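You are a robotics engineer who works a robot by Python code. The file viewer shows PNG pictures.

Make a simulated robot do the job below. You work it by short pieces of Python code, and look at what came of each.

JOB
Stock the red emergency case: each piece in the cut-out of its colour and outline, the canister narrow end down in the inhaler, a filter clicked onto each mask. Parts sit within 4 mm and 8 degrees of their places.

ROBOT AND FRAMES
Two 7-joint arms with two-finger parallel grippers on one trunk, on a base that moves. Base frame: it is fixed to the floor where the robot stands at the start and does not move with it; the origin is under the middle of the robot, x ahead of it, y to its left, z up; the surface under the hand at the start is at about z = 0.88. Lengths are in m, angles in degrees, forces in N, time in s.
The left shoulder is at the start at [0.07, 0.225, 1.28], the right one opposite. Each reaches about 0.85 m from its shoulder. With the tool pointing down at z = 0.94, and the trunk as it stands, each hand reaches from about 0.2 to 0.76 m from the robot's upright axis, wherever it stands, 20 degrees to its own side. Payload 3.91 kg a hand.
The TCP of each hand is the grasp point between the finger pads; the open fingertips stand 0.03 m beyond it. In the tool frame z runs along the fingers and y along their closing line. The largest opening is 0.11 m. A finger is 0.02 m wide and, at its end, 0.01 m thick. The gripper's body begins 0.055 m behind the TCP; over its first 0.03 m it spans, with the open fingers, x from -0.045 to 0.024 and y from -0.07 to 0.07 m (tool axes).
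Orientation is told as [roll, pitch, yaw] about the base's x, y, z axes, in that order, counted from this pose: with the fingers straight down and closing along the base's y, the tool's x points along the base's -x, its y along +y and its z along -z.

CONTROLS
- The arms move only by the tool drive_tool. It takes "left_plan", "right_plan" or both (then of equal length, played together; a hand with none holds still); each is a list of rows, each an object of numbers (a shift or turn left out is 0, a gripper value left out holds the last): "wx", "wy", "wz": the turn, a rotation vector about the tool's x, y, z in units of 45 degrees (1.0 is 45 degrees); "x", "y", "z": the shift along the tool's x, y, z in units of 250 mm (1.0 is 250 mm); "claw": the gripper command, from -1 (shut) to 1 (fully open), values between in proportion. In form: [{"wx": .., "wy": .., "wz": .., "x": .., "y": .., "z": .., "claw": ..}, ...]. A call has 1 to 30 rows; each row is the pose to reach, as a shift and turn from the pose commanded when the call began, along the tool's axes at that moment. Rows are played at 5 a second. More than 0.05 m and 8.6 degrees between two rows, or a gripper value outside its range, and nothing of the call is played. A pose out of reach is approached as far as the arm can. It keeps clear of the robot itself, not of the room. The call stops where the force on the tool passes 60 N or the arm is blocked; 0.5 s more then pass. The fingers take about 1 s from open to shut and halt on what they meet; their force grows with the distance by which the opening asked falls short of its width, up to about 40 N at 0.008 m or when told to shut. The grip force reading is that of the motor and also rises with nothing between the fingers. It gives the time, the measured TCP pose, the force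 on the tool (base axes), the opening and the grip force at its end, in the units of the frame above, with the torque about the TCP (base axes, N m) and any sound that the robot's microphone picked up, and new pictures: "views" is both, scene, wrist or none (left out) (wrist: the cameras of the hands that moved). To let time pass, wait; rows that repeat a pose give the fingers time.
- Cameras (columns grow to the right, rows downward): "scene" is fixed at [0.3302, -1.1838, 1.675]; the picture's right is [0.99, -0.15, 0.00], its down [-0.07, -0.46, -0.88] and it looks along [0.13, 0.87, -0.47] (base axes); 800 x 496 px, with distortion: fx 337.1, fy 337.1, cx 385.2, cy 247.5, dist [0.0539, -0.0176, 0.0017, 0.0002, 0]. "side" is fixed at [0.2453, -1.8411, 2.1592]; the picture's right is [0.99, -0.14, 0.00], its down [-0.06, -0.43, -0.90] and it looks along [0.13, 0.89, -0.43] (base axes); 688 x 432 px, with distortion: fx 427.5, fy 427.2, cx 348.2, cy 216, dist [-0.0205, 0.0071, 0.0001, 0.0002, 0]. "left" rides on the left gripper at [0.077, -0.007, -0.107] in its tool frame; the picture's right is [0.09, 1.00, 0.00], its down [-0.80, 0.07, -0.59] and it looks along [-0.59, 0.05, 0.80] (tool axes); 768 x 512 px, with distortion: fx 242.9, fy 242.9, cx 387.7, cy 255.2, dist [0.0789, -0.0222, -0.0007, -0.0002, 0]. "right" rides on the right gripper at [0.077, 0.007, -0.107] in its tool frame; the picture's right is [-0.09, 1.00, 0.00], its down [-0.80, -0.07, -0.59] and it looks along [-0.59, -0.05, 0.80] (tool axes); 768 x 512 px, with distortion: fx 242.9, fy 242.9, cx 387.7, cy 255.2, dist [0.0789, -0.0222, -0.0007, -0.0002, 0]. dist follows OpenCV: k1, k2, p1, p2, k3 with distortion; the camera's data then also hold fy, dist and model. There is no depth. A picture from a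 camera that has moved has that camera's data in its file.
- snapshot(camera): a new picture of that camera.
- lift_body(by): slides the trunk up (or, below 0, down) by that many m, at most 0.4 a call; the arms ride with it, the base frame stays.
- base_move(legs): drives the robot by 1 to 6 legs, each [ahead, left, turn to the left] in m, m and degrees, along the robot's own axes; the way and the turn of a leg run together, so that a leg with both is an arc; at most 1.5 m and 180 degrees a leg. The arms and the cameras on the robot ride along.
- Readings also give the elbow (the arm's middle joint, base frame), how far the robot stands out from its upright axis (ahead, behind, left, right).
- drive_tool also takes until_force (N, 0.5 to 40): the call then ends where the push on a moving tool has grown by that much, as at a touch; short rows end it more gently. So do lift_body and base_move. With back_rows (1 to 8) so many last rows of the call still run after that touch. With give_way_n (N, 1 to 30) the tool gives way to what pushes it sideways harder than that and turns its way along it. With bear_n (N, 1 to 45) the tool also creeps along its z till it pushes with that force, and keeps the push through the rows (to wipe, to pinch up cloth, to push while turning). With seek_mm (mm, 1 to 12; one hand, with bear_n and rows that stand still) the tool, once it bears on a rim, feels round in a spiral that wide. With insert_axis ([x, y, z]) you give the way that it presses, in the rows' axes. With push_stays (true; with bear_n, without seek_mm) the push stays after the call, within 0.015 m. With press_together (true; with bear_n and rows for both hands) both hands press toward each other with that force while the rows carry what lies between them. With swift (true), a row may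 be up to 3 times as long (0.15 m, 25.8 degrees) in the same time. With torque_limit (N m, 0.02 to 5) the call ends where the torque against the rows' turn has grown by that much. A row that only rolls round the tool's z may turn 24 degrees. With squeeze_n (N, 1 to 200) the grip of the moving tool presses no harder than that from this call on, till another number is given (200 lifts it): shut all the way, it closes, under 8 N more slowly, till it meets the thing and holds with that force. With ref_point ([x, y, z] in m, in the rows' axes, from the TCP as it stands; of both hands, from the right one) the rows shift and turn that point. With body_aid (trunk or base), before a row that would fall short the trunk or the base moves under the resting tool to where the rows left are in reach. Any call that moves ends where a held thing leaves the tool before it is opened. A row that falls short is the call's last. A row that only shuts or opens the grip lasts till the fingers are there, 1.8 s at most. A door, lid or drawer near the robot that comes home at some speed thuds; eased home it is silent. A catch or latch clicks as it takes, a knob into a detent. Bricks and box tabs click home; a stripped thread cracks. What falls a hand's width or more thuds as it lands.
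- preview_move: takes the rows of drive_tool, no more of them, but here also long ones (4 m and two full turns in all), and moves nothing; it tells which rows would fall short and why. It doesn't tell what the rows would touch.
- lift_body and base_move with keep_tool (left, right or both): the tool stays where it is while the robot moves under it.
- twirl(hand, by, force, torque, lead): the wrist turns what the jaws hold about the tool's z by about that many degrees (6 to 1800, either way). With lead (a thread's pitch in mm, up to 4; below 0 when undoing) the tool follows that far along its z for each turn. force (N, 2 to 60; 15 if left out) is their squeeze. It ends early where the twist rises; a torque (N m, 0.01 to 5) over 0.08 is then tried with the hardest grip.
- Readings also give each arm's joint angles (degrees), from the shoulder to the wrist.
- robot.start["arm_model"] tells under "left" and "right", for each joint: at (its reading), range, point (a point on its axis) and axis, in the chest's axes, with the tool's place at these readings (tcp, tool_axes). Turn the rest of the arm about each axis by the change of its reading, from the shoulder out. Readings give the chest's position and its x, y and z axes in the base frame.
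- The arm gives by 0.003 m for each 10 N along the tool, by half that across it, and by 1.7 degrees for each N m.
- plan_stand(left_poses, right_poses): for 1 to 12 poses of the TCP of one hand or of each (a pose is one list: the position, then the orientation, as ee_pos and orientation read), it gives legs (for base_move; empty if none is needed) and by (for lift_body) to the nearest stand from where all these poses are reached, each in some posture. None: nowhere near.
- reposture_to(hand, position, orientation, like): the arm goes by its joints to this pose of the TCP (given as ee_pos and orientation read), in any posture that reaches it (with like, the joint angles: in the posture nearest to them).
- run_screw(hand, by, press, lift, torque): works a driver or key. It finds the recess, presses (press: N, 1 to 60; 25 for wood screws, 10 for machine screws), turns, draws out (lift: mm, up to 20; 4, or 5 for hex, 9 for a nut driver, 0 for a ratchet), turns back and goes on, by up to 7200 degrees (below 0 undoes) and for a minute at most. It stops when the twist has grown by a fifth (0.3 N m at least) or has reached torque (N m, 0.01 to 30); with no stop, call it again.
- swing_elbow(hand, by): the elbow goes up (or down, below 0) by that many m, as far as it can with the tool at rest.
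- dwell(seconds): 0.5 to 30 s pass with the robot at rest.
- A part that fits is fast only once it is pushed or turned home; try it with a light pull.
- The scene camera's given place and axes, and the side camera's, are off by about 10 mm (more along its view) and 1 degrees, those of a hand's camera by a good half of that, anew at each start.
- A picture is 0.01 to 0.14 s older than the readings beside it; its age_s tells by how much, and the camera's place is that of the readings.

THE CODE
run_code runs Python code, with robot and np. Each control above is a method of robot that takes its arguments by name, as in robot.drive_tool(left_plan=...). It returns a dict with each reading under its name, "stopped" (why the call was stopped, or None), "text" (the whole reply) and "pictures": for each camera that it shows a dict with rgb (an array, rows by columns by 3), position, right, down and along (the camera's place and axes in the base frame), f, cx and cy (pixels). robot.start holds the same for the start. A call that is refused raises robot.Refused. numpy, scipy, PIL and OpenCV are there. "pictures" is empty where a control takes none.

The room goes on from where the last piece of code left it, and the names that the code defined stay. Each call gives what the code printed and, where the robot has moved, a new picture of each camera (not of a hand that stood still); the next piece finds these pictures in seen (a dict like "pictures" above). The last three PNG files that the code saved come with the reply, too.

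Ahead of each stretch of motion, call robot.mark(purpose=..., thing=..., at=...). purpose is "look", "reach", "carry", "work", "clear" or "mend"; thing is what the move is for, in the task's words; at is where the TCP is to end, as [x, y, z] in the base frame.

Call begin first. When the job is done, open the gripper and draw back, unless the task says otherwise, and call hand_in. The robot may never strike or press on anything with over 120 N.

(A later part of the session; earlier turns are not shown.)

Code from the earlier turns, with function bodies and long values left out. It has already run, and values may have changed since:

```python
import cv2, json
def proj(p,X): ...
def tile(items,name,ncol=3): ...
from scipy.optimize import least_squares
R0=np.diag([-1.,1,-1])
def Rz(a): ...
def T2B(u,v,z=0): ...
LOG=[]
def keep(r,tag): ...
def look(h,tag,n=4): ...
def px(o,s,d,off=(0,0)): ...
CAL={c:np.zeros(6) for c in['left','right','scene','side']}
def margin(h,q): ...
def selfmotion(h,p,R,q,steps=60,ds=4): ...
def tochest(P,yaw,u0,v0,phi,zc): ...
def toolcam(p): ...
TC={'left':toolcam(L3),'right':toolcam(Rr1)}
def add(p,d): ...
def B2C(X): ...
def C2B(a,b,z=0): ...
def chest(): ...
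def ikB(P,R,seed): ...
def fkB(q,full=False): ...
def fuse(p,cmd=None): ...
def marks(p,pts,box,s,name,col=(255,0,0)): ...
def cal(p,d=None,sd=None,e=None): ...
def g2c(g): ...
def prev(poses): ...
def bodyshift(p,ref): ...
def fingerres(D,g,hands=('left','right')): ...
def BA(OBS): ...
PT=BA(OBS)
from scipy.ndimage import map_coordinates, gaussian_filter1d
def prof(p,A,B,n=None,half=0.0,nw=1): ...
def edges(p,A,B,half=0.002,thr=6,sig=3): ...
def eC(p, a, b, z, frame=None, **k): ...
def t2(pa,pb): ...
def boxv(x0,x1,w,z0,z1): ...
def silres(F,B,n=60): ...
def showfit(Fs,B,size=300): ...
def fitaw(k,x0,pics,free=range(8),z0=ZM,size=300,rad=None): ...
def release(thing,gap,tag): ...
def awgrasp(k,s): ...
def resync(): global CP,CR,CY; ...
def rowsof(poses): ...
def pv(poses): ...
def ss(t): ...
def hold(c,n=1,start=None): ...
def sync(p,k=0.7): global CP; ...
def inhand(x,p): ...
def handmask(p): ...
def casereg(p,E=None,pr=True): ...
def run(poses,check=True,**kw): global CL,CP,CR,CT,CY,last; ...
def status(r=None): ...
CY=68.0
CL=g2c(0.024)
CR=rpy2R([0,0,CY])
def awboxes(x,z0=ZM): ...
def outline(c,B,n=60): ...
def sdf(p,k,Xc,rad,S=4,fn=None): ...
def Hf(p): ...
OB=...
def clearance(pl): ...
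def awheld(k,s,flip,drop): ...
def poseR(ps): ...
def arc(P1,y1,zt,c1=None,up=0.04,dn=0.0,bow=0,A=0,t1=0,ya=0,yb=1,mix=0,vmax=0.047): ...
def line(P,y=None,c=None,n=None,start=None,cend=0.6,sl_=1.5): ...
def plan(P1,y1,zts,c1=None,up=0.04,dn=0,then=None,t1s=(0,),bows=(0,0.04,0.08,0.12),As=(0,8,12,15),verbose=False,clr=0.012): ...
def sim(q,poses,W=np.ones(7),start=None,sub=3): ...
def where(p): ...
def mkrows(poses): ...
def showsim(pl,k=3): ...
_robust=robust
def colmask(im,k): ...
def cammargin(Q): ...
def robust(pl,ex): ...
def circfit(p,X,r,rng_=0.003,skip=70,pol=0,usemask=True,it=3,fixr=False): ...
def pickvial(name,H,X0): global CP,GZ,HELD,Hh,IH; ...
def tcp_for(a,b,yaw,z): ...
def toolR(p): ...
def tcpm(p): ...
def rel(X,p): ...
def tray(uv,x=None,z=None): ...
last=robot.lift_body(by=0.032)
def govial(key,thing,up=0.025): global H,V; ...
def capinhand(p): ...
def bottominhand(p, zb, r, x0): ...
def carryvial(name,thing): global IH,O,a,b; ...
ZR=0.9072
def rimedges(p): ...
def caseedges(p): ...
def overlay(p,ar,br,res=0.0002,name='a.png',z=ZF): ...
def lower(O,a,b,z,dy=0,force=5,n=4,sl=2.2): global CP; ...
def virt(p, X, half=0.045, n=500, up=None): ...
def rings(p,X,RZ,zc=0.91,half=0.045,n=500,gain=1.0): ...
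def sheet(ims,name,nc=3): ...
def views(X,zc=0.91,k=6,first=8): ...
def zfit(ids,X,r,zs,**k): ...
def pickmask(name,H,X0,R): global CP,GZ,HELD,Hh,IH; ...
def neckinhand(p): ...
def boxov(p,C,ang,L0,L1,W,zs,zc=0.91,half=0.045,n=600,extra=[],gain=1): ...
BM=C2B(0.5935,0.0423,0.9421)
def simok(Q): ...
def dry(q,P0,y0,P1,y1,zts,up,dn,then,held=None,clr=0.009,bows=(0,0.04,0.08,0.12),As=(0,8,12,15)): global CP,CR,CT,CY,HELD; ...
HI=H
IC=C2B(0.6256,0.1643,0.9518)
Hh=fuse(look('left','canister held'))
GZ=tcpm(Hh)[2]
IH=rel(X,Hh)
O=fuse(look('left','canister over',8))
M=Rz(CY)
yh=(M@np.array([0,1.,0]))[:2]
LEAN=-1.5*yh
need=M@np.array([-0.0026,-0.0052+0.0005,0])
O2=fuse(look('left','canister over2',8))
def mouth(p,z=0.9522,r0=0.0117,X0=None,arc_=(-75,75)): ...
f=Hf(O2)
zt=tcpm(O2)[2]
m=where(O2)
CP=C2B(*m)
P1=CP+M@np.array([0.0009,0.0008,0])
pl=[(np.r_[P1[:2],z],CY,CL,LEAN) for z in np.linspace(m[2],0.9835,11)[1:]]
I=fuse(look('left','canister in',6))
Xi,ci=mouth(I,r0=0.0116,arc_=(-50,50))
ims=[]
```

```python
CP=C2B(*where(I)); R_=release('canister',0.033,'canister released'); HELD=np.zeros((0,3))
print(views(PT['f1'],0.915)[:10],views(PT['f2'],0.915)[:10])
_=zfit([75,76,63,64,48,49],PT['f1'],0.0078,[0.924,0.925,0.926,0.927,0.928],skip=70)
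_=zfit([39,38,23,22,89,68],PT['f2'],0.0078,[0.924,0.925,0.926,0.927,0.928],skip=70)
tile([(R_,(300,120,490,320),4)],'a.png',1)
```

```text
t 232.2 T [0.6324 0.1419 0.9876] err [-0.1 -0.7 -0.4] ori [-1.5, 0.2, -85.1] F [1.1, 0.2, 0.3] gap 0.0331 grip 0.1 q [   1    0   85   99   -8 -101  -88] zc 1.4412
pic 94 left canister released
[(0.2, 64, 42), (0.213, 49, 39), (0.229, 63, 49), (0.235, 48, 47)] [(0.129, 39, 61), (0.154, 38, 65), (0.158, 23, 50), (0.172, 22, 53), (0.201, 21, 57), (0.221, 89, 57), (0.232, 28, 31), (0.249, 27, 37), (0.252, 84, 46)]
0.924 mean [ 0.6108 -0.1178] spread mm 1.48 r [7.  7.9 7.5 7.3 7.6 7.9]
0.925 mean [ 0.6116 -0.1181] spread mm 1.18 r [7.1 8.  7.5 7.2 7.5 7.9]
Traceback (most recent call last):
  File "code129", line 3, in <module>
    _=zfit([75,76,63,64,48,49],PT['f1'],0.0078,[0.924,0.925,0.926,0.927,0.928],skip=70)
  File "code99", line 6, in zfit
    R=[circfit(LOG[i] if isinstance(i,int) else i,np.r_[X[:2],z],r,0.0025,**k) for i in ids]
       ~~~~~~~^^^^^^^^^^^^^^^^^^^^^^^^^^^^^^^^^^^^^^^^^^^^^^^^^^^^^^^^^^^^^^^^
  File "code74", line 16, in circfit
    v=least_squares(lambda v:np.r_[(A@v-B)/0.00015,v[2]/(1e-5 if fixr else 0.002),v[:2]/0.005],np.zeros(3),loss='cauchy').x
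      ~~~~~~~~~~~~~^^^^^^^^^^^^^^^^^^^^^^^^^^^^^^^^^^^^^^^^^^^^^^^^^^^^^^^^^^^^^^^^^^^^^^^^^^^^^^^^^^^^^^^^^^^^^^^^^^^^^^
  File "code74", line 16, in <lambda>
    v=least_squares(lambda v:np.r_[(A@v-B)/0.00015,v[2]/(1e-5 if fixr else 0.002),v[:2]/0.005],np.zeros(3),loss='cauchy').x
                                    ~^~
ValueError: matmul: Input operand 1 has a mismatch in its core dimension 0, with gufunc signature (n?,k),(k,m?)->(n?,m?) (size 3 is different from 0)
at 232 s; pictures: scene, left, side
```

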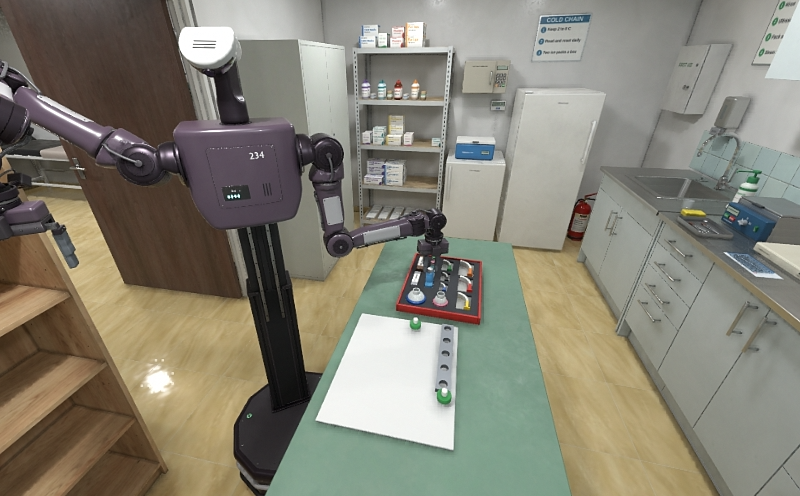

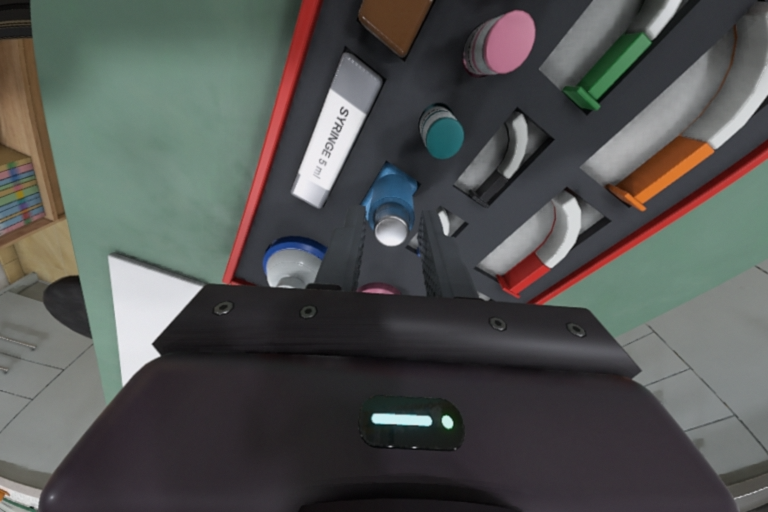

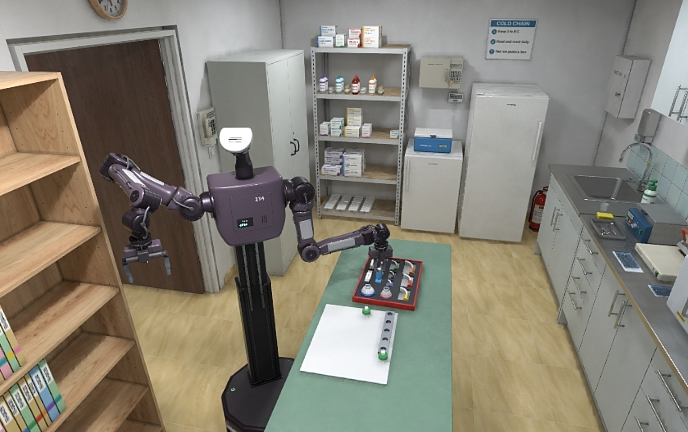

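```python
_=zfit([39,38,23,22,28,27,89,84],PT['f2'],0.0078,[0.925,0.926,0.927,0.928],skip=0)
F2=T2B(0.7225,-0.3775,0.927)
RZ=[(0.0078,0.927),(0.0078,0.9125),(0.0185,0.9120),(0.0185,0.8988),(0.0095,0.8868)]
sheet([rings(LOG[i],F2,RZ,zc=0.905,half=0.035,gain=1.1) for i in(39,23,28,27,84,32)],'a.png')
sheet([rings(LOG[i],T2B(0.6125,-0.1187,0),RZ,zc=0.905,half=0.035,gain=1.1) for i in(64,49,75,76,79,80)],'b.png')
```

```text
0.925 mean [ 0.7252 -0.378 ] spread mm 1.2 r [7.6 7.6 7.7 7.7 8.  7.8 7.3 7.6]
0.926 mean [ 0.7243 -0.3779] spread mm 0.82 r [7.5 7.5 7.6 7.6 7.9 7.8 7.3 7.9]
0.927 mean [ 0.7235 -0.3778] spread mm 0.76 r [7.5 7.5 7.6 7.5 7.8 7.7 7.3 7.8]
0.928 mean [ 0.7227 -0.3778] spread mm 1.24 r [7.4 7.4 7.5 7.5 7.8 7.7 7.2 7.4]
at 232 s; pictures: a.png, b.png
```

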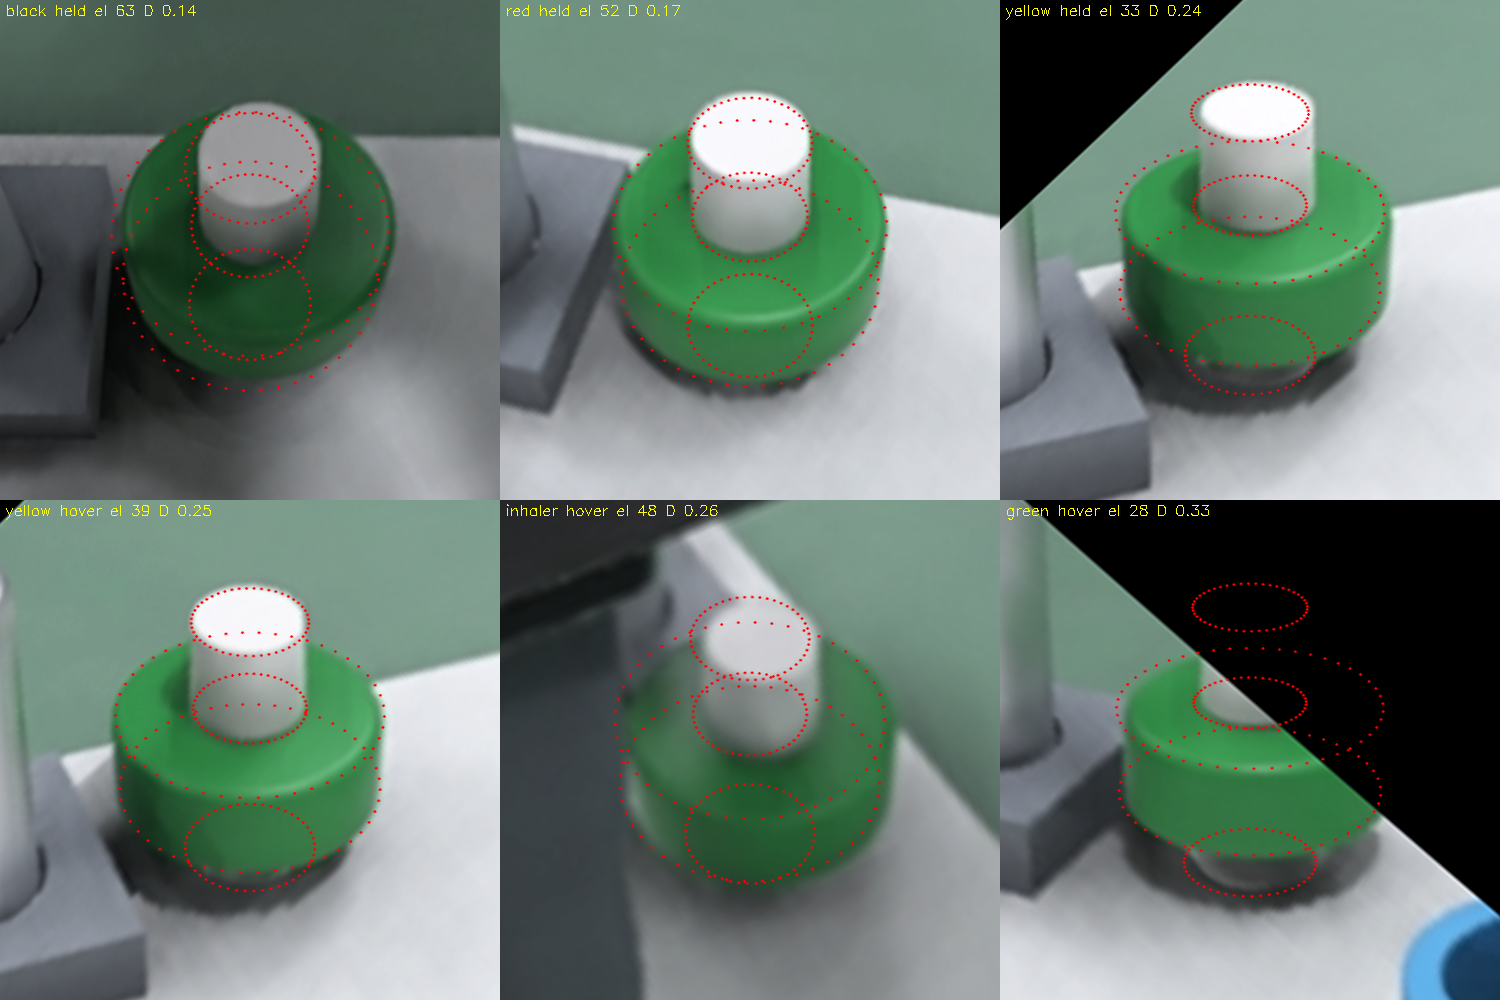

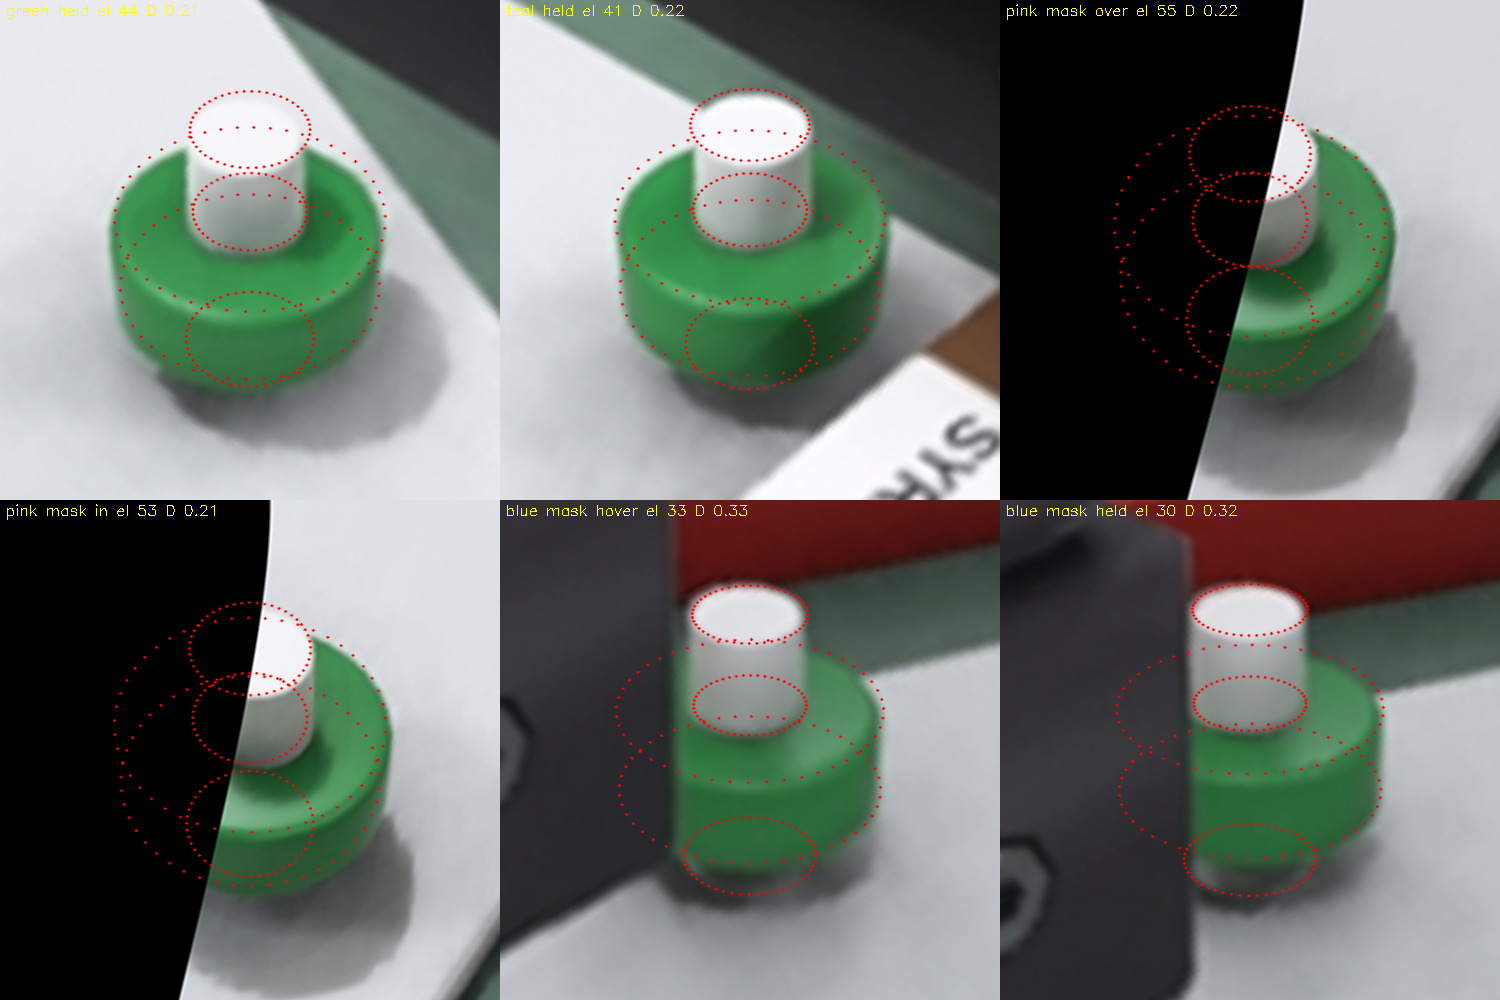

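```python
ZT=0.9266; GF=0.9465; F1=T2B(0.6122,-0.1187,ZT); F2=T2B(0.7238,-0.3778,ZT)
OB.pop('f1'); ob=OB.pop('inh')
pl=plan(np.r_[F1[:2],0.975],-85,(1.015,),g2c(0.030),up=0.027,dn=0.02,then=GF,clr=0.009); showsim(pl)
print([B2C(p[0]).round(3).tolist() for p in pl],[np.round(p[3],1).tolist() for p in pl[:3]])
robot.mark(purpose='reach',thing='filter',at=[*F1[:2].tolist(),GF])
run(pl); OB['inh']=(IC[:2],0.015,0.969); H=fuse(look('left','filter1 hover'))
X,r=circfit(H,F1,0.0075,0.003,skip=70,pol=-1); print(rel(X,H))
X2,r2=circfit(H,np.r_[X[:2],0.911],0.0185,0.002,skip=80); print(rel(X2,H))
RZ=[(0.0075,ZT),(0.0075,0.9125),(0.0185,0.9110),(0.0185,0.8985)]
sheet([rings(H,X,RZ,zc=0.91,half=0.035,n=700)],'a.png',1)
```

```text
plan: bow 0 lean 0 mix 0 end lean 0 yaw span 0 1 zt 1.015 rows 8 clear 0.033 vt
sim [[0, -5, 78, 108, -7, -104, -82], [-6, -10, 54, 115, -5, -103, -60], [-8, -7, 39, 108, -4, -97, -46]]
[[0.627, 0.164, 1.015], [0.625, 0.119, 1.015], [0.623, 0.073, 1.015], [0.621, 0.028, 1.015], [0.619, -0.017, 1.015], [0.617, -0.063, 1.015], [0.616, -0.097, 0.993], [0.616, -0.097, 0.975]] [[-1.3, -0.1], [-0.0, -0.0], [0.0, 0.0]]
t 234.3 T [ 0.6091 -0.1183  0.9762] err [-3.1  0.4  1.2] ori [0.0, -0.2, -85.1] F [-0.5, -0.1, 0.0] gap 0.0303 grip 0.1 q [ -8  -8  41 109  -5 -97 -46] zc 1.4408
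pic 95 left filter1 hover
circle [ 0.6112 -0.1196  0.9266] r 0.0075 n 44 mad 0.06
[ 0.00139769  0.00181155 -0.04983426]
circle [ 0.611  -0.1193  0.911 ] r 0.0187 n 30 mad 0.03
[ 0.00095393  0.00171171 -0.06543303]
at 234 s; pictures: scene, left, side, a.png
```

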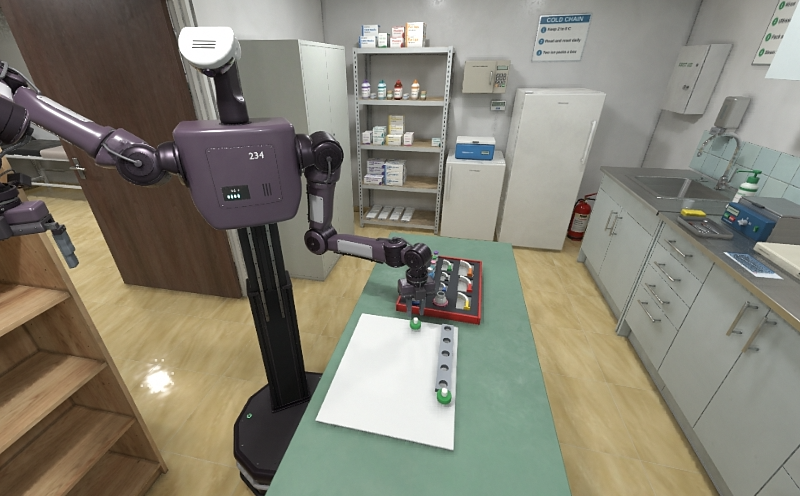

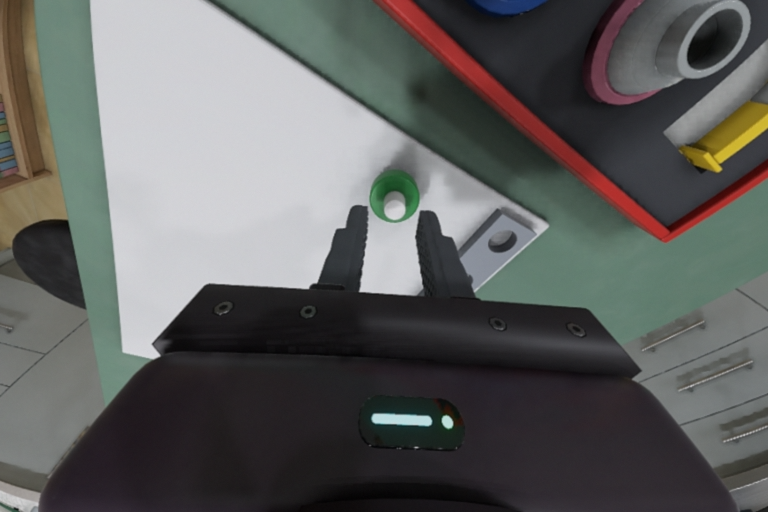

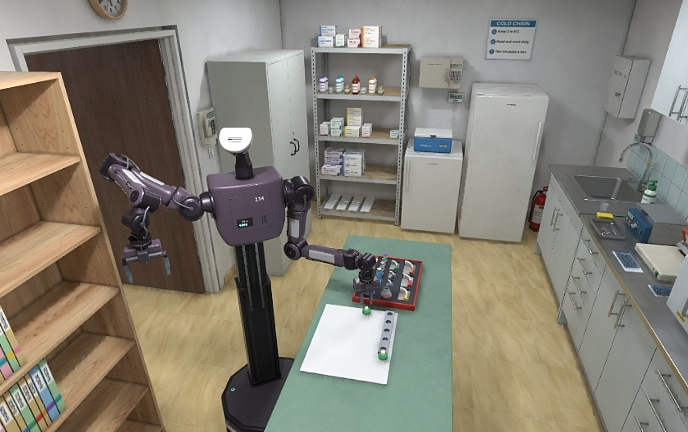

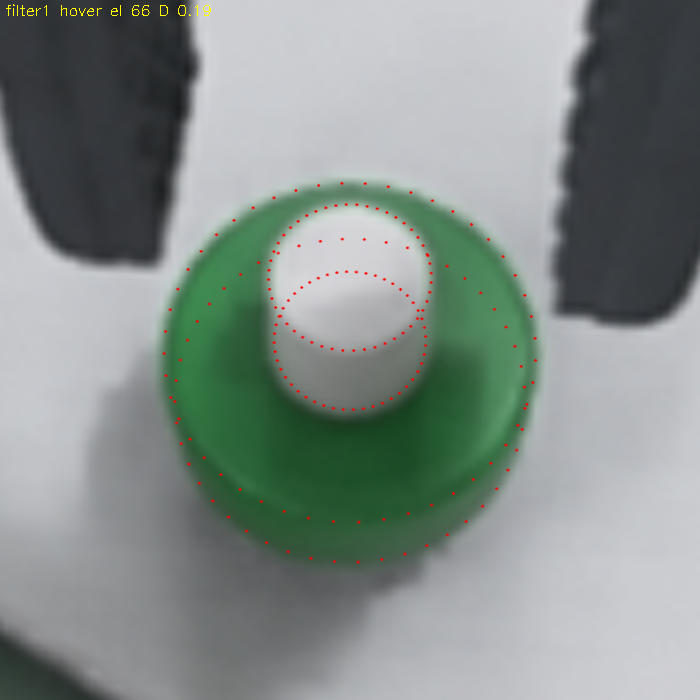

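```python
def pickfilter(name,H,X):
    global CP,HELD,GZ,IH,Hh
    CP=CP+0.85*(tcpm(H)-CP)
    pl=line(np.r_[X[:2],GF-0.0005]+T2B(0.0006,0,0),n=3); pl+=hold(-1,start=pl[-1]); run(pl,squeeze_n=30)
    Hh=fuse(look('left',name+' held')); sync(Hh,0.5); GZ=tcpm(Hh)[2]
    X,r=circfit(Hh,np.r_[tcpm(Hh)[:2],ZT],0.0075,0.002,skip=70,usemask=False,pol=-1); IH=rel(X,Hh); print('in hand',IH.round(4),GZ)
    t=np.linspace(0,2*np.pi,8,endpoint=False); HELD=np.vstack([np.c_[.0185*np.cos(t),.0185*np.sin(t),0*t+GZ-0.897],np.c_[.01*np.cos(t),.01*np.sin(t),0*t+GZ-0.8862]])
    sheet([rings(Hh,X,RZ,zc=0.91,half=0.035,n=700)],'a.png',1)
pickfilter('filter1',H,X)
```

```text
t 236.2 T [ 0.6118 -0.1197  0.9465] err [-0.  -0.1  0.5] ori [0.2, 0.0, -85.0] F [1.6, -0.2, 1.8] gap 0.0144 grip 22.4 q [ -9  -7  40 103  -5 -92 -46] zc 1.4409
pic 96 left filter1 held
sync mm [-0.3 -0.3  0.1]
circle [ 0.6113 -0.1193  0.9266] r 0.0072 n 43 mad 0.07
in hand [-0.0006  0.0001 -0.0195] 0.9460891725741518
at 236 s; pictures: scene, left, side, a.png
```

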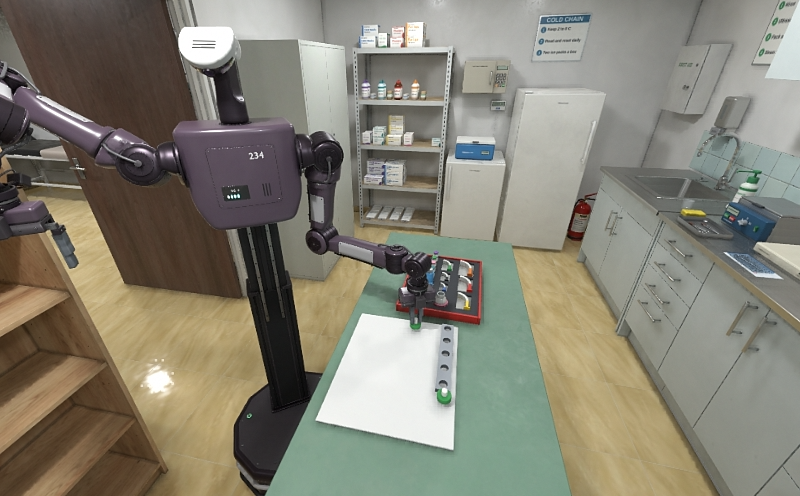

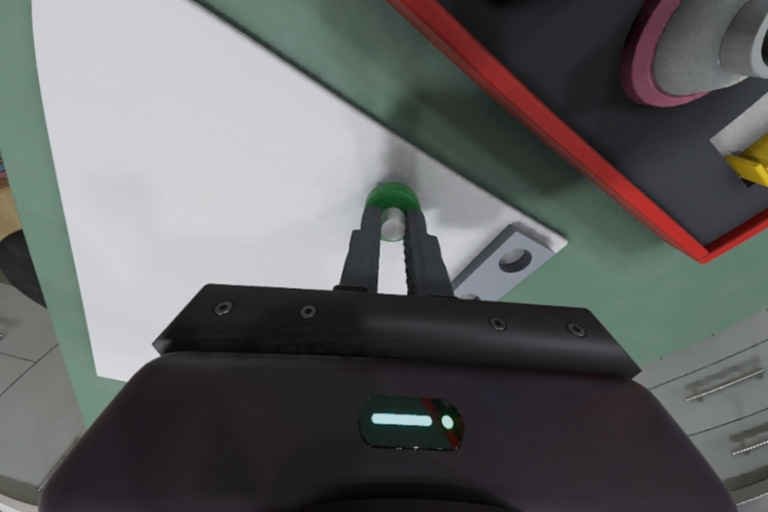

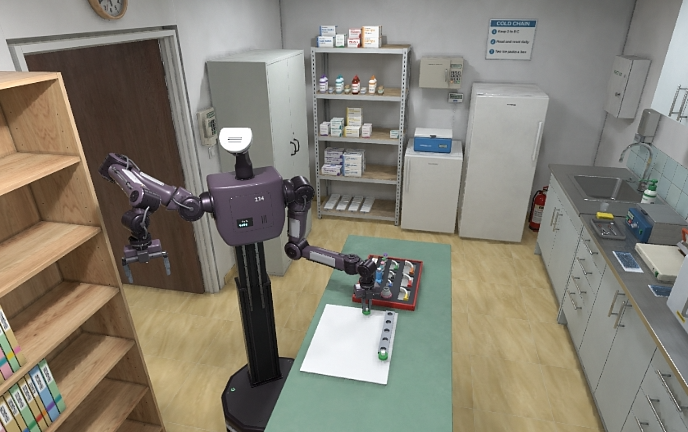

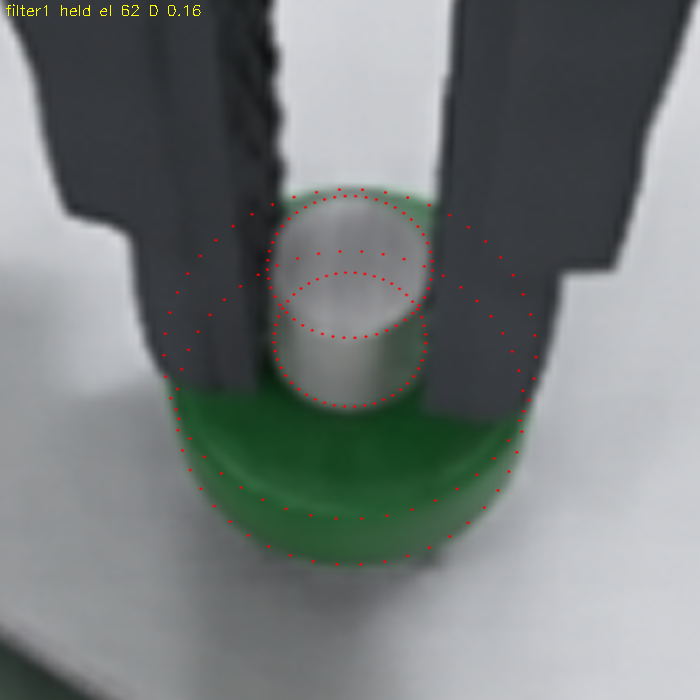

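```python
a,b=B2C(BM)[:2]; ZT0=GZ+0.9421-0.8868; print(ZT0)
OB['bm']=(BM[:2],0.015,0.942); OB['bmr']=(BM[:2],0.036,0.91); OB['rim']=(C2B(0.6,-0.01)[:2],0.015,0.907)
for Yf in(-85,-60,-40):
    Pt=tcp_for(a,b,Yf,ZT0+0.014)
    pl=arc(Pt,Yf,1.021,None,0.03,0.004)
    Q=sim(last['left_joint angles'],pl+[(np.r_[Pt[:2],ZT0-0.02],Yf,CL,np.zeros(2))],start=(CP,CR))
    print(Yf,len(pl),clearance(pl),Q.round().astype(int).tolist()); print(pv(pl+[(np.r_[Pt[:2],ZT0-0.02],Yf,CL,np.zeros(2))])[:300])
```

```text
1.001389172574152
-85 6 (np.float64(0.013500000000000179), 'bm') [[-8, -7, 40, 107, -5, -96, -45], [-7, -8, 41, 113, -5, -103, -47], [-8, -10, 48, 117, -6, -104, -53], [-7, -13, 56, 118, -6, -104, -61], [-5, -14, 64, 119, -6, -104, -69], [-5, -14, 67, 118, -6, -103, -71], [-6, -15, 66, 113, -6, -97, -71]]
every row is in reach
-60 6 (np.float64(0.013500000000000179), 'bm') [[-8, -7, 40, 107, -5, -96, -45], [-7, -8, 41, 113, -5, -103, -46], [-8, -10, 47, 117, -3, -104, -47], [-9, -12, 54, 118, -1, -104, -48], [-8, -13, 61, 119, 2, -104, -50], [-7, -13, 63, 118, 3, -103, -51], [-8, -14, 63, 113, 3, -97, -51]]
every row is in reach
-40 8 (np.float64(0.013500000000000179), 'bm') [[-8, -7, 40, 107, -5, -96, -45], [-8, -8, 41, 114, -4, -103, -45], [-8, -9, 44, 116, -2, -104, -43], [-9, -10, 48, 117, 1, -104, -41], [-10, -11, 51, 118, 4, -104, -39], [-10, -11, 55, 118, 6, -104, -37], [-10, -12, 59, 118, 9, -104, -35], [-9, -12, 60, 118, 10, -103, -35], [-9, -13, 60, 113, 10, -97, -36]]
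every row is in reach
at 236 s; pictures: scene, side
```

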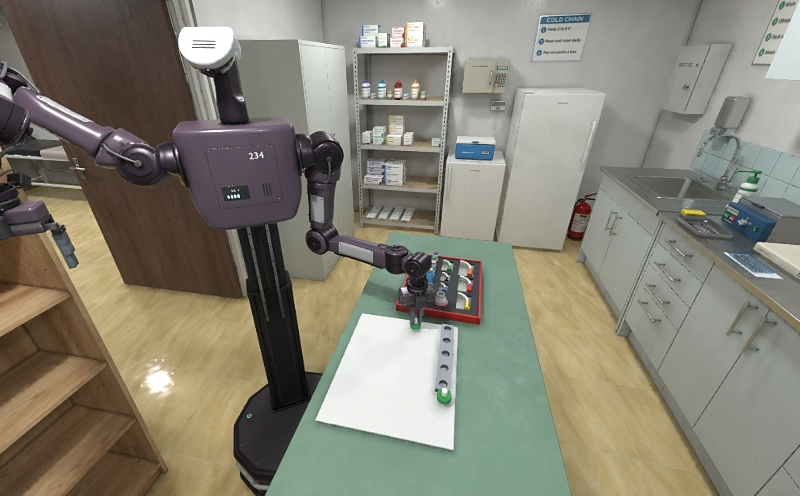

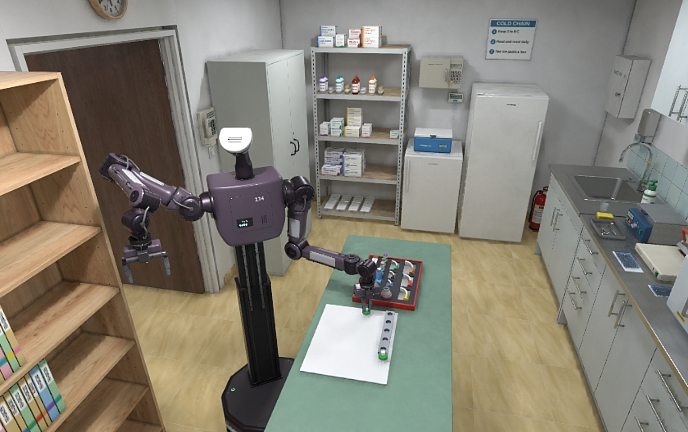

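```python
Yf=-60; Pt=tcp_for(a,b,Yf,ZT0+0.014); pl=arc(Pt,Yf,1.021,None,0.03,0.004)
# ease the last step
pl=pl[:-1]+[((pl[-2][0]*0.25+pl[-1][0]*0.75),Yf,CL,np.zeros(2)),pl[-1]]
t=_robust(pl,[(np.r_[Pt[:2],ZT0-0.02],Yf,CL,np.zeros(2))]); print(t); assert t is None
robot.mark(purpose='carry',thing='filter onto the blue mask',at=[*Pt[:2].tolist(),ZT0])
run(pl); O=fuse(look('left','filter1 over',8)); casereg(O); print(where(O),B2C(Pt),B2C(tcpm(O))-B2C(CP))
Xs,r=circfit(O,tcpm(O)+toolR(O)@R0@IH,0.0072,0.002,skip=70,usemask=False,pol=-1); print(rel(Xs,O))
o,v,_,_=casereg(O,pr=False); Xm=BM+C2B(*o,v[3])
sheet([rings(O,Xm,[],zc=0.95,half=0.045,n=700),rings(O,Xm,[(0.0102,Xm[2]),(0.013,Xm[2]),(0.013,Xm[2]-0.012),(0.0355,Xm[2]-0.039)],zc=0.95,half=0.045,n=700)],'a.png',2)
```

```text
None
t 238.0 T [0.5972 0.0211 1.0147] err [ 2.2  0.1 -0.7] ori [-0.1, 0.0, -60.0] F [0.0, 0.2, -0.1] gap 0.0143 grip 30.7 q [ -10  -12   60  117   12 -103  -57] zc 1.4409
pic 97 left filter1 over
filter1 over n 94 case seen at offset mm [0.7  0.18] deg -0.14 dz -0.3 mad 0.13
[0.5953 0.0408 1.014 ] [0.59391888 0.04181696 1.01538917] [ 0.00208854 -0.00079606 -0.00166145]
circle [0.5979 0.0196 0.9942] r 0.0071 n 43 mad 0.16
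[ 1.01304347e-03  9.94290529e-05 -1.94885006e-02]
at 238 s; pictures: scene, left, side, a.png
```

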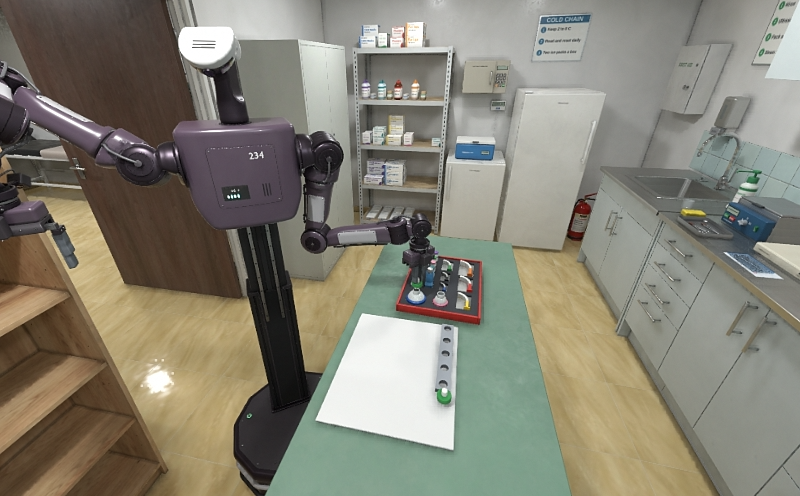

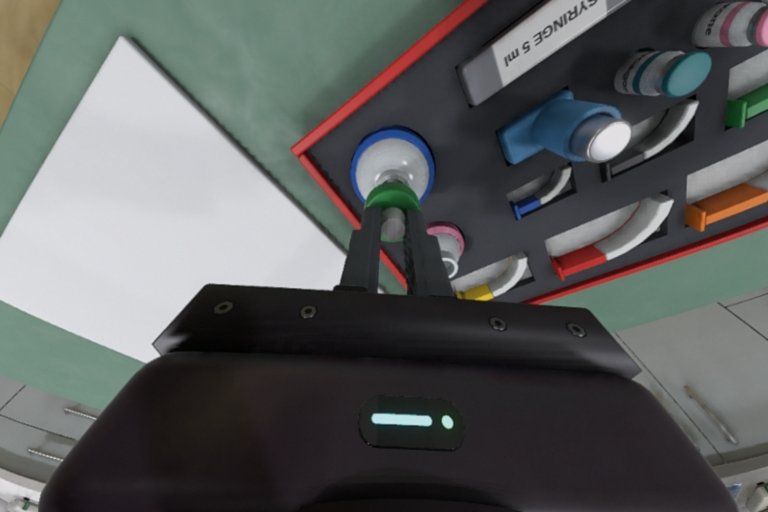

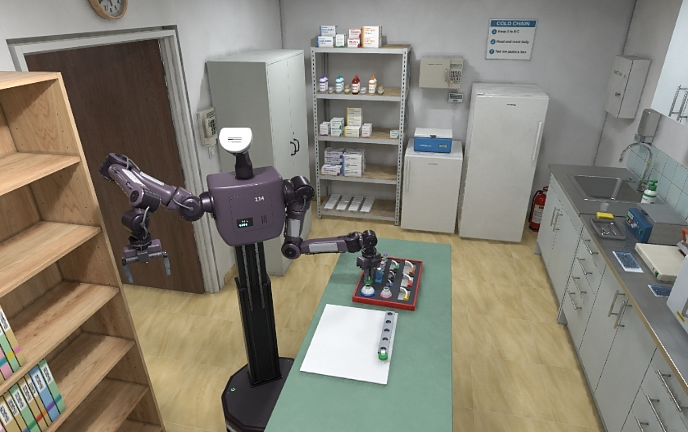

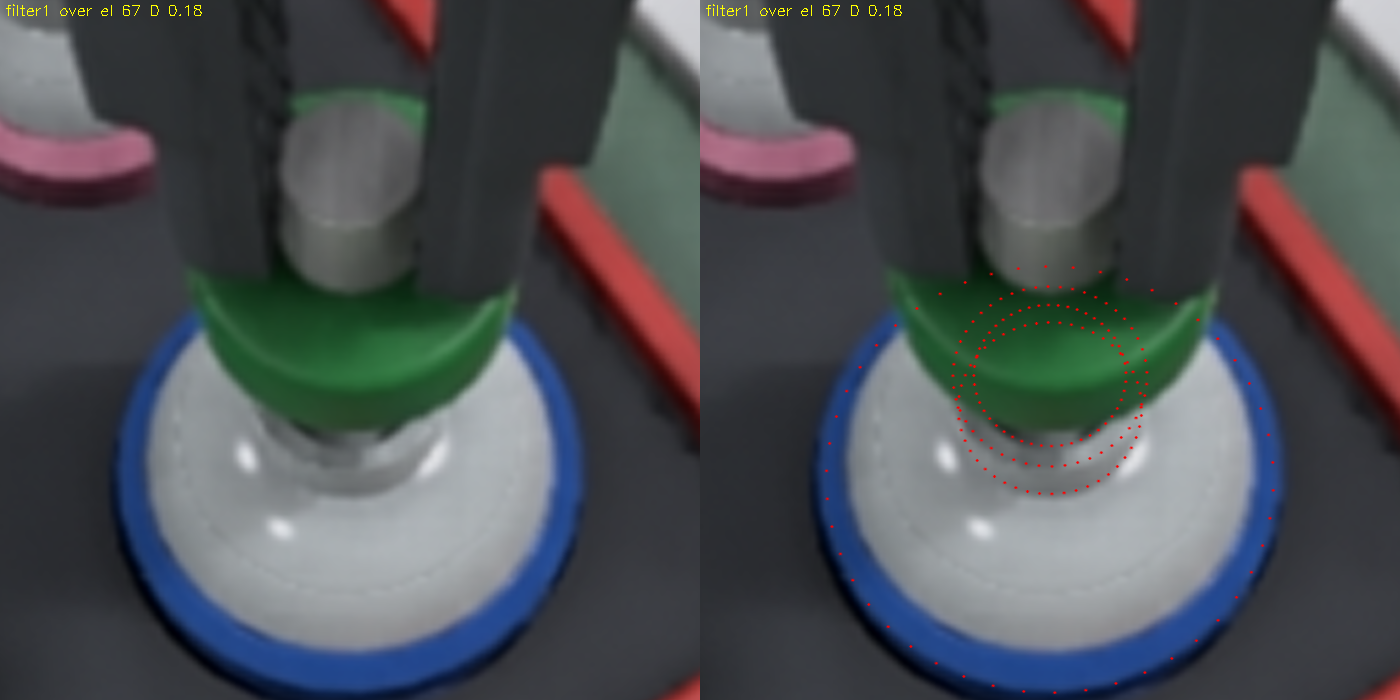

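```python
def discinhand(p,dz=None):
    # lower near edge of the green disc, by greenness, in the hand's frame
    c=cal(TC['left'],CAL['left'],None,np.zeros(6)); rgb=p['rgb'].astype(float); gr=rgb[...,1]/(rgb.sum(2)+10); X=np.array([0,0,dz]); r=0.0185; s=np.linspace(-.003,.003,61)
    for it in range(2):
        A=[];B=[]
        for t in np.radians(np.linspace(-55,55,31)):
            n=np.array([np.cos(t),np.sin(t),0]); uv=proj(c,X+np.outer(r+s,n)); g=-gaussian_filter1d(map_coordinates(gr,[uv[:,1],uv[:,0]],order=3,prefilter=False),2,order=1); j=g.argmax(); A.append(n[:2]);B.append(s[j])
        A=np.array(A);B=np.array(B); w=least_squares(lambda w:(A@w-B)/0.0002,np.zeros(2),loss='cauchy').x; X[:2]+=w
    return np.array([-X[0],X[1]])
for p in(Hh,O): print(discinhand(p,GZ-0.8985).round(4))
def maskfit(p,X0,rin):
    o_,v_,_,_=casereg(p,pr=False); X,r=circfit(p,np.r_[(X0+C2B(*o_,0))[:2],ZR+0.0058+v_[3]],rin,0.002,skip=0,pol=-1); return X,r,B2C(X)-[*o_,v_[3]]
# height of the line between dome and coloured ring, from the pictures of the masks on the mat
for z in(0.899,0.900,0.901,0.902):
    for i,X0,r0 in((79,None,0.0305),(73,None,0.0215)):
        Xn,_=circfit(LOG[i],PT['pb'] if i==79 else PT['pp'],0.0102,0.003,skip=0,pol=1) if z==0.899 else (XN[i],0)
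        if z==0.899: XN=globals().get('XN',{}); XN[i]=Xn
        Xr,rr=circfit(LOG[i],np.r_[XN[i][:2],z],r0,0.002,skip=0,pol=-1); print('   ',z,i,((Xr-XN[i])[:2]*1000).round(2))
tile([(Hh,(350,165,435,255),7),(O,(350,165,435,255),7)],'a.png',2)
```

```text
[-0.0005 -0.0003]
[-0.0003 -0.0002]
circle [ 0.4682 -0.3041  0.9363] r 0.0103 n 72 mad 0.06
circle [ 0.4667 -0.301   0.899 ] r 0.0323 n 65 mad 0.07
    0.899 79 [-0.3   3.35]
circle [ 0.631  -0.262   0.9363] r 0.0103 n 72 mad 0.06
circle [ 0.6294 -0.2588  0.899 ] r 0.0227 n 48 mad 0.17
    0.899 73 [-0.39  3.55]
circle [ 0.4669 -0.3014  0.9   ] r 0.0322 n 65 mad 0.07
    0.9 79 [-0.26  2.93]
circle [ 0.6296 -0.2593  0.9   ] r 0.0226 n 48 mad 0.14
    0.9 73 [-0.32  3.09]
circle [ 0.4671 -0.3018  0.901 ] r 0.032 n 65 mad 0.07
    0.901 79 [-0.22  2.54]
circle [ 0.6298 -0.2596  0.901 ] r 0.0225 n 49 mad 0.14
    0.901 73 [-0.29  2.73]
circle [ 0.4673 -0.3021  0.902 ] r 0.0318 n 65 mad 0.07
    0.902 79 [-0.19  2.13]
circle [ 0.63  -0.26   0.902] r 0.0224 n 49 mad 0.14
    0.902 73 [-0.25  2.31]
at 238 s; pictures: a.png
```

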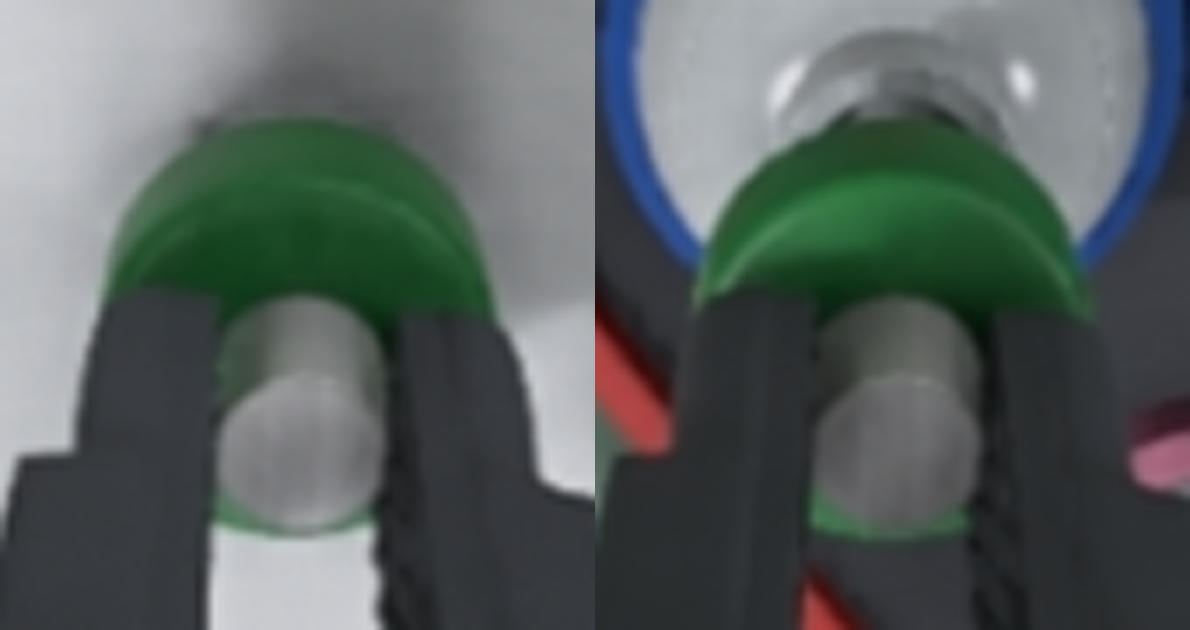

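```python
ZR=0.9073
X,r,c_=maskfit(O,BM,0.031); print(c_,((X-tcpm(O))@Rz(O['ori'][2])).round(4),(toolR(O)[:,2]@Rz(O['ori'][2])).round(4))
Xi,ci=mouth(O,0.9421,0.0102,BM,(-40,40)); print(ci,((Xi-tcpm(O))@Rz(O['ori'][2])).round(4))
print(((Xm-tcpm(O))@Rz(O['ori'][2])).round(4), ((CP-tcpm(O))@Rz(O['ori'][2])).round(4))
```

```text
circle [0.5949 0.0219 0.9127] r 0.0309 n 51 mad 0.08
[0.59305281 0.04240904 0.9131    ] [-0.0027 -0.     -0.101 ] [-9.0e-04 -1.3e-03 -1.0e+00]
[0.59313484 0.04250257 0.9421    ] [-0.0027  0.0001 -0.072 ]
[-0.0023  0.     -0.0719] [-0.0021 -0.0007  0.0017]
at 238 s; pictures: none, as the robot has not moved
```

```python
M=Rz(CY); m=where(O); CP=C2B(*m); P1=CP+M@np.array([-0.0015,0.0002,0])
zs=np.linspace(m[2],0.987,7)[1:]
pl=[(np.r_[P1[:2],z],CY,CL,np.zeros(2)) for z in zs]
print(run(pl,until_force=4)); print([l for l in last['text'].split('\n') if 'sound' in l or 'click' in l or 'heard' in l or 'left_torque' in l])
I=fuse(look('left','filter1 touch',6)); print(where(I),I['ori'],discinhand(I,GZ-0.8985).round(4))
X,r,c_=maskfit(I,BM,0.031); print(c_,((X-tcpm(I))@Rz(I['ori'][2])).round(4))
sheet([rings(I,X,[],zc=0.94,half=0.045,n=700)],'a.png',1)
```

```text
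t 239.9 T [0.5953 0.0226 0.9912] err [0.  1.4 0. ] ori [-0.2, 0.1, -60.1] F [-0.2, -1.0, 0.3] gap 0.0143 grip 30.5 q [-10 -12  58 114  18 -99 -62] zc 1.4408
    ['heard: snap', "stopped in row 6 (left hand): the force on the tool changed by as much as was asked; the commanded pose now lies on the row's line, as far along as the tool got"]
stopped in row 6 (left hand): the force on the tool changed by as much as was asked; the commanded pose now lies on the row's line, as far along as the tool got
['left_torque: [-0.05, -0.01, -0.02]', 'heard: snap']
pic 98 left filter1 touch
[0.5937 0.0422 0.9911] [ -0.2   0.1 -60.1] [-0.0002 -0.    ]
circle [0.5946 0.0217 0.9128] r 0.0309 n 47 mad 0.07
[0.59329859 0.04190658 0.9131    ] [-0.0001 -0.0005 -0.078 ]
at 240 s; pictures: scene, left, side, a.png
```

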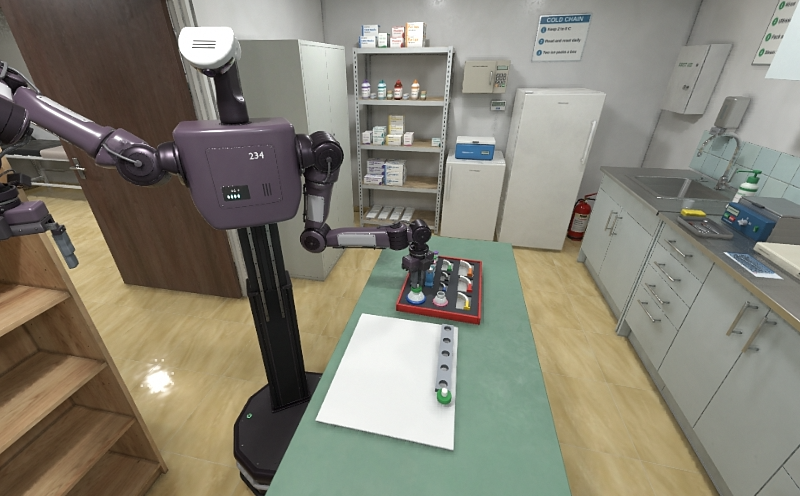

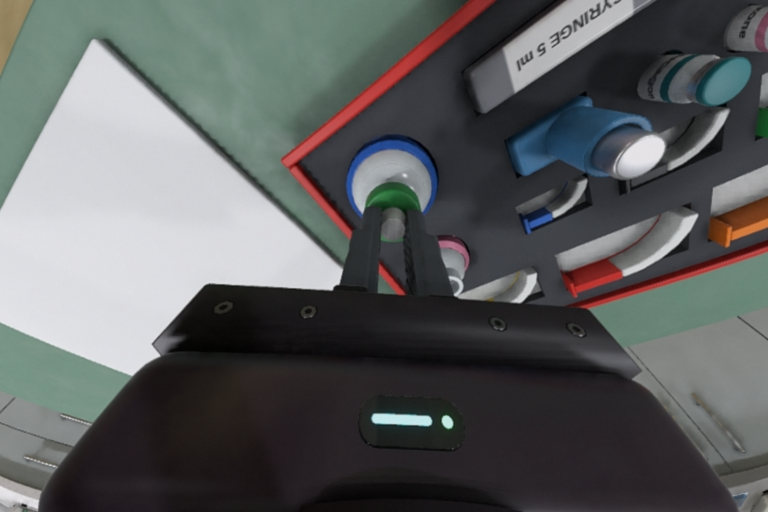

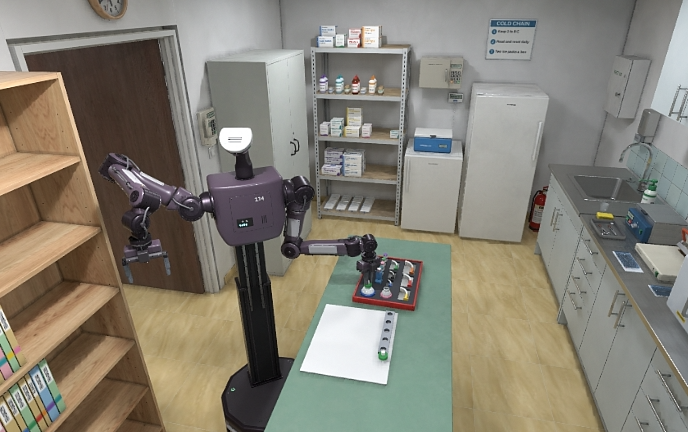

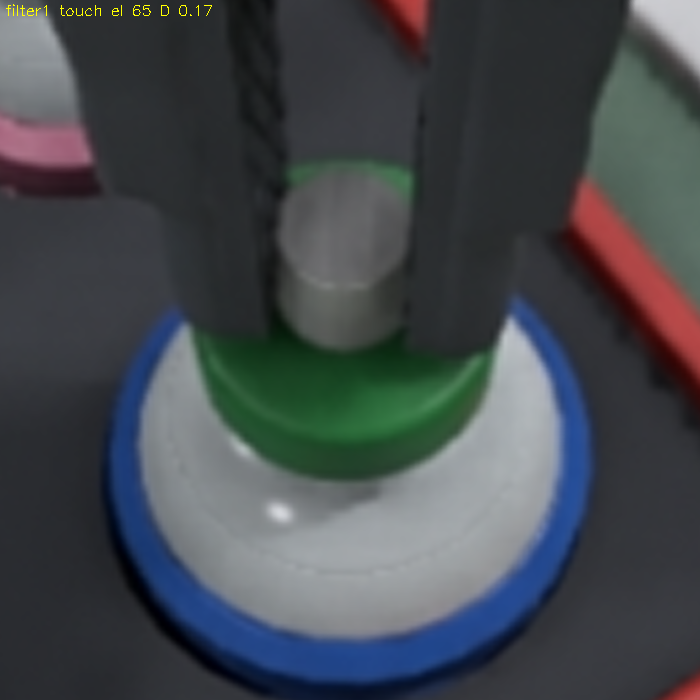

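```python
robot.mark(purpose='work',thing='light pull on the filter of the blue mask',at=(CP+[0,0,0.004]).tolist())
z0=CP[2]; print(run(line(CP+[0,0,0.004],n=2),until_force=5))
P_=fuse(look('left','filter1 pulled',6)); print(where(P_),where(I))
def ringinhand(p,dz,r0):
    X,r=circfit(p,tcpm(p)+toolR(p)@np.array([0,0,dz]),r0,0.003,skip=0,pol=-1); return rel(X,p).round(4),round(r,5)
print(ringinhand(I,0.078,0.031),ringinhand(P_,0.078,0.031))
tile([(I,(330,120,460,250),5),(P_,(330,120,460,250),5)],'a.png',2)
```

```text
t 240.7 T [0.5947 0.0241 0.9967] err [-0.5  2.9  1.5] ori [-0.1, 0.0, -60.1] F [0.2, 0.0, -0.9] gap 0.0143 grip 31.0 q [ -10  -12   58  114   18 -100  -62] zc 1.4408
None
pic 99 left filter1 pulled
[0.5933 0.0432 0.996 ] [0.5937 0.0422 0.9911]
circle [0.5946 0.0217 0.9128] r 0.0309 n 47 mad 0.07
circle [0.5947 0.023  0.9183] r 0.0309 n 48 mad 0.08
(array([-0.0001, -0.0004, -0.078 ]), np.float64(0.03087)) (array([-0.0001, -0.0004, -0.078 ]), np.float64(0.03088))
at 241 s; pictures: scene, left, side, a.png
```

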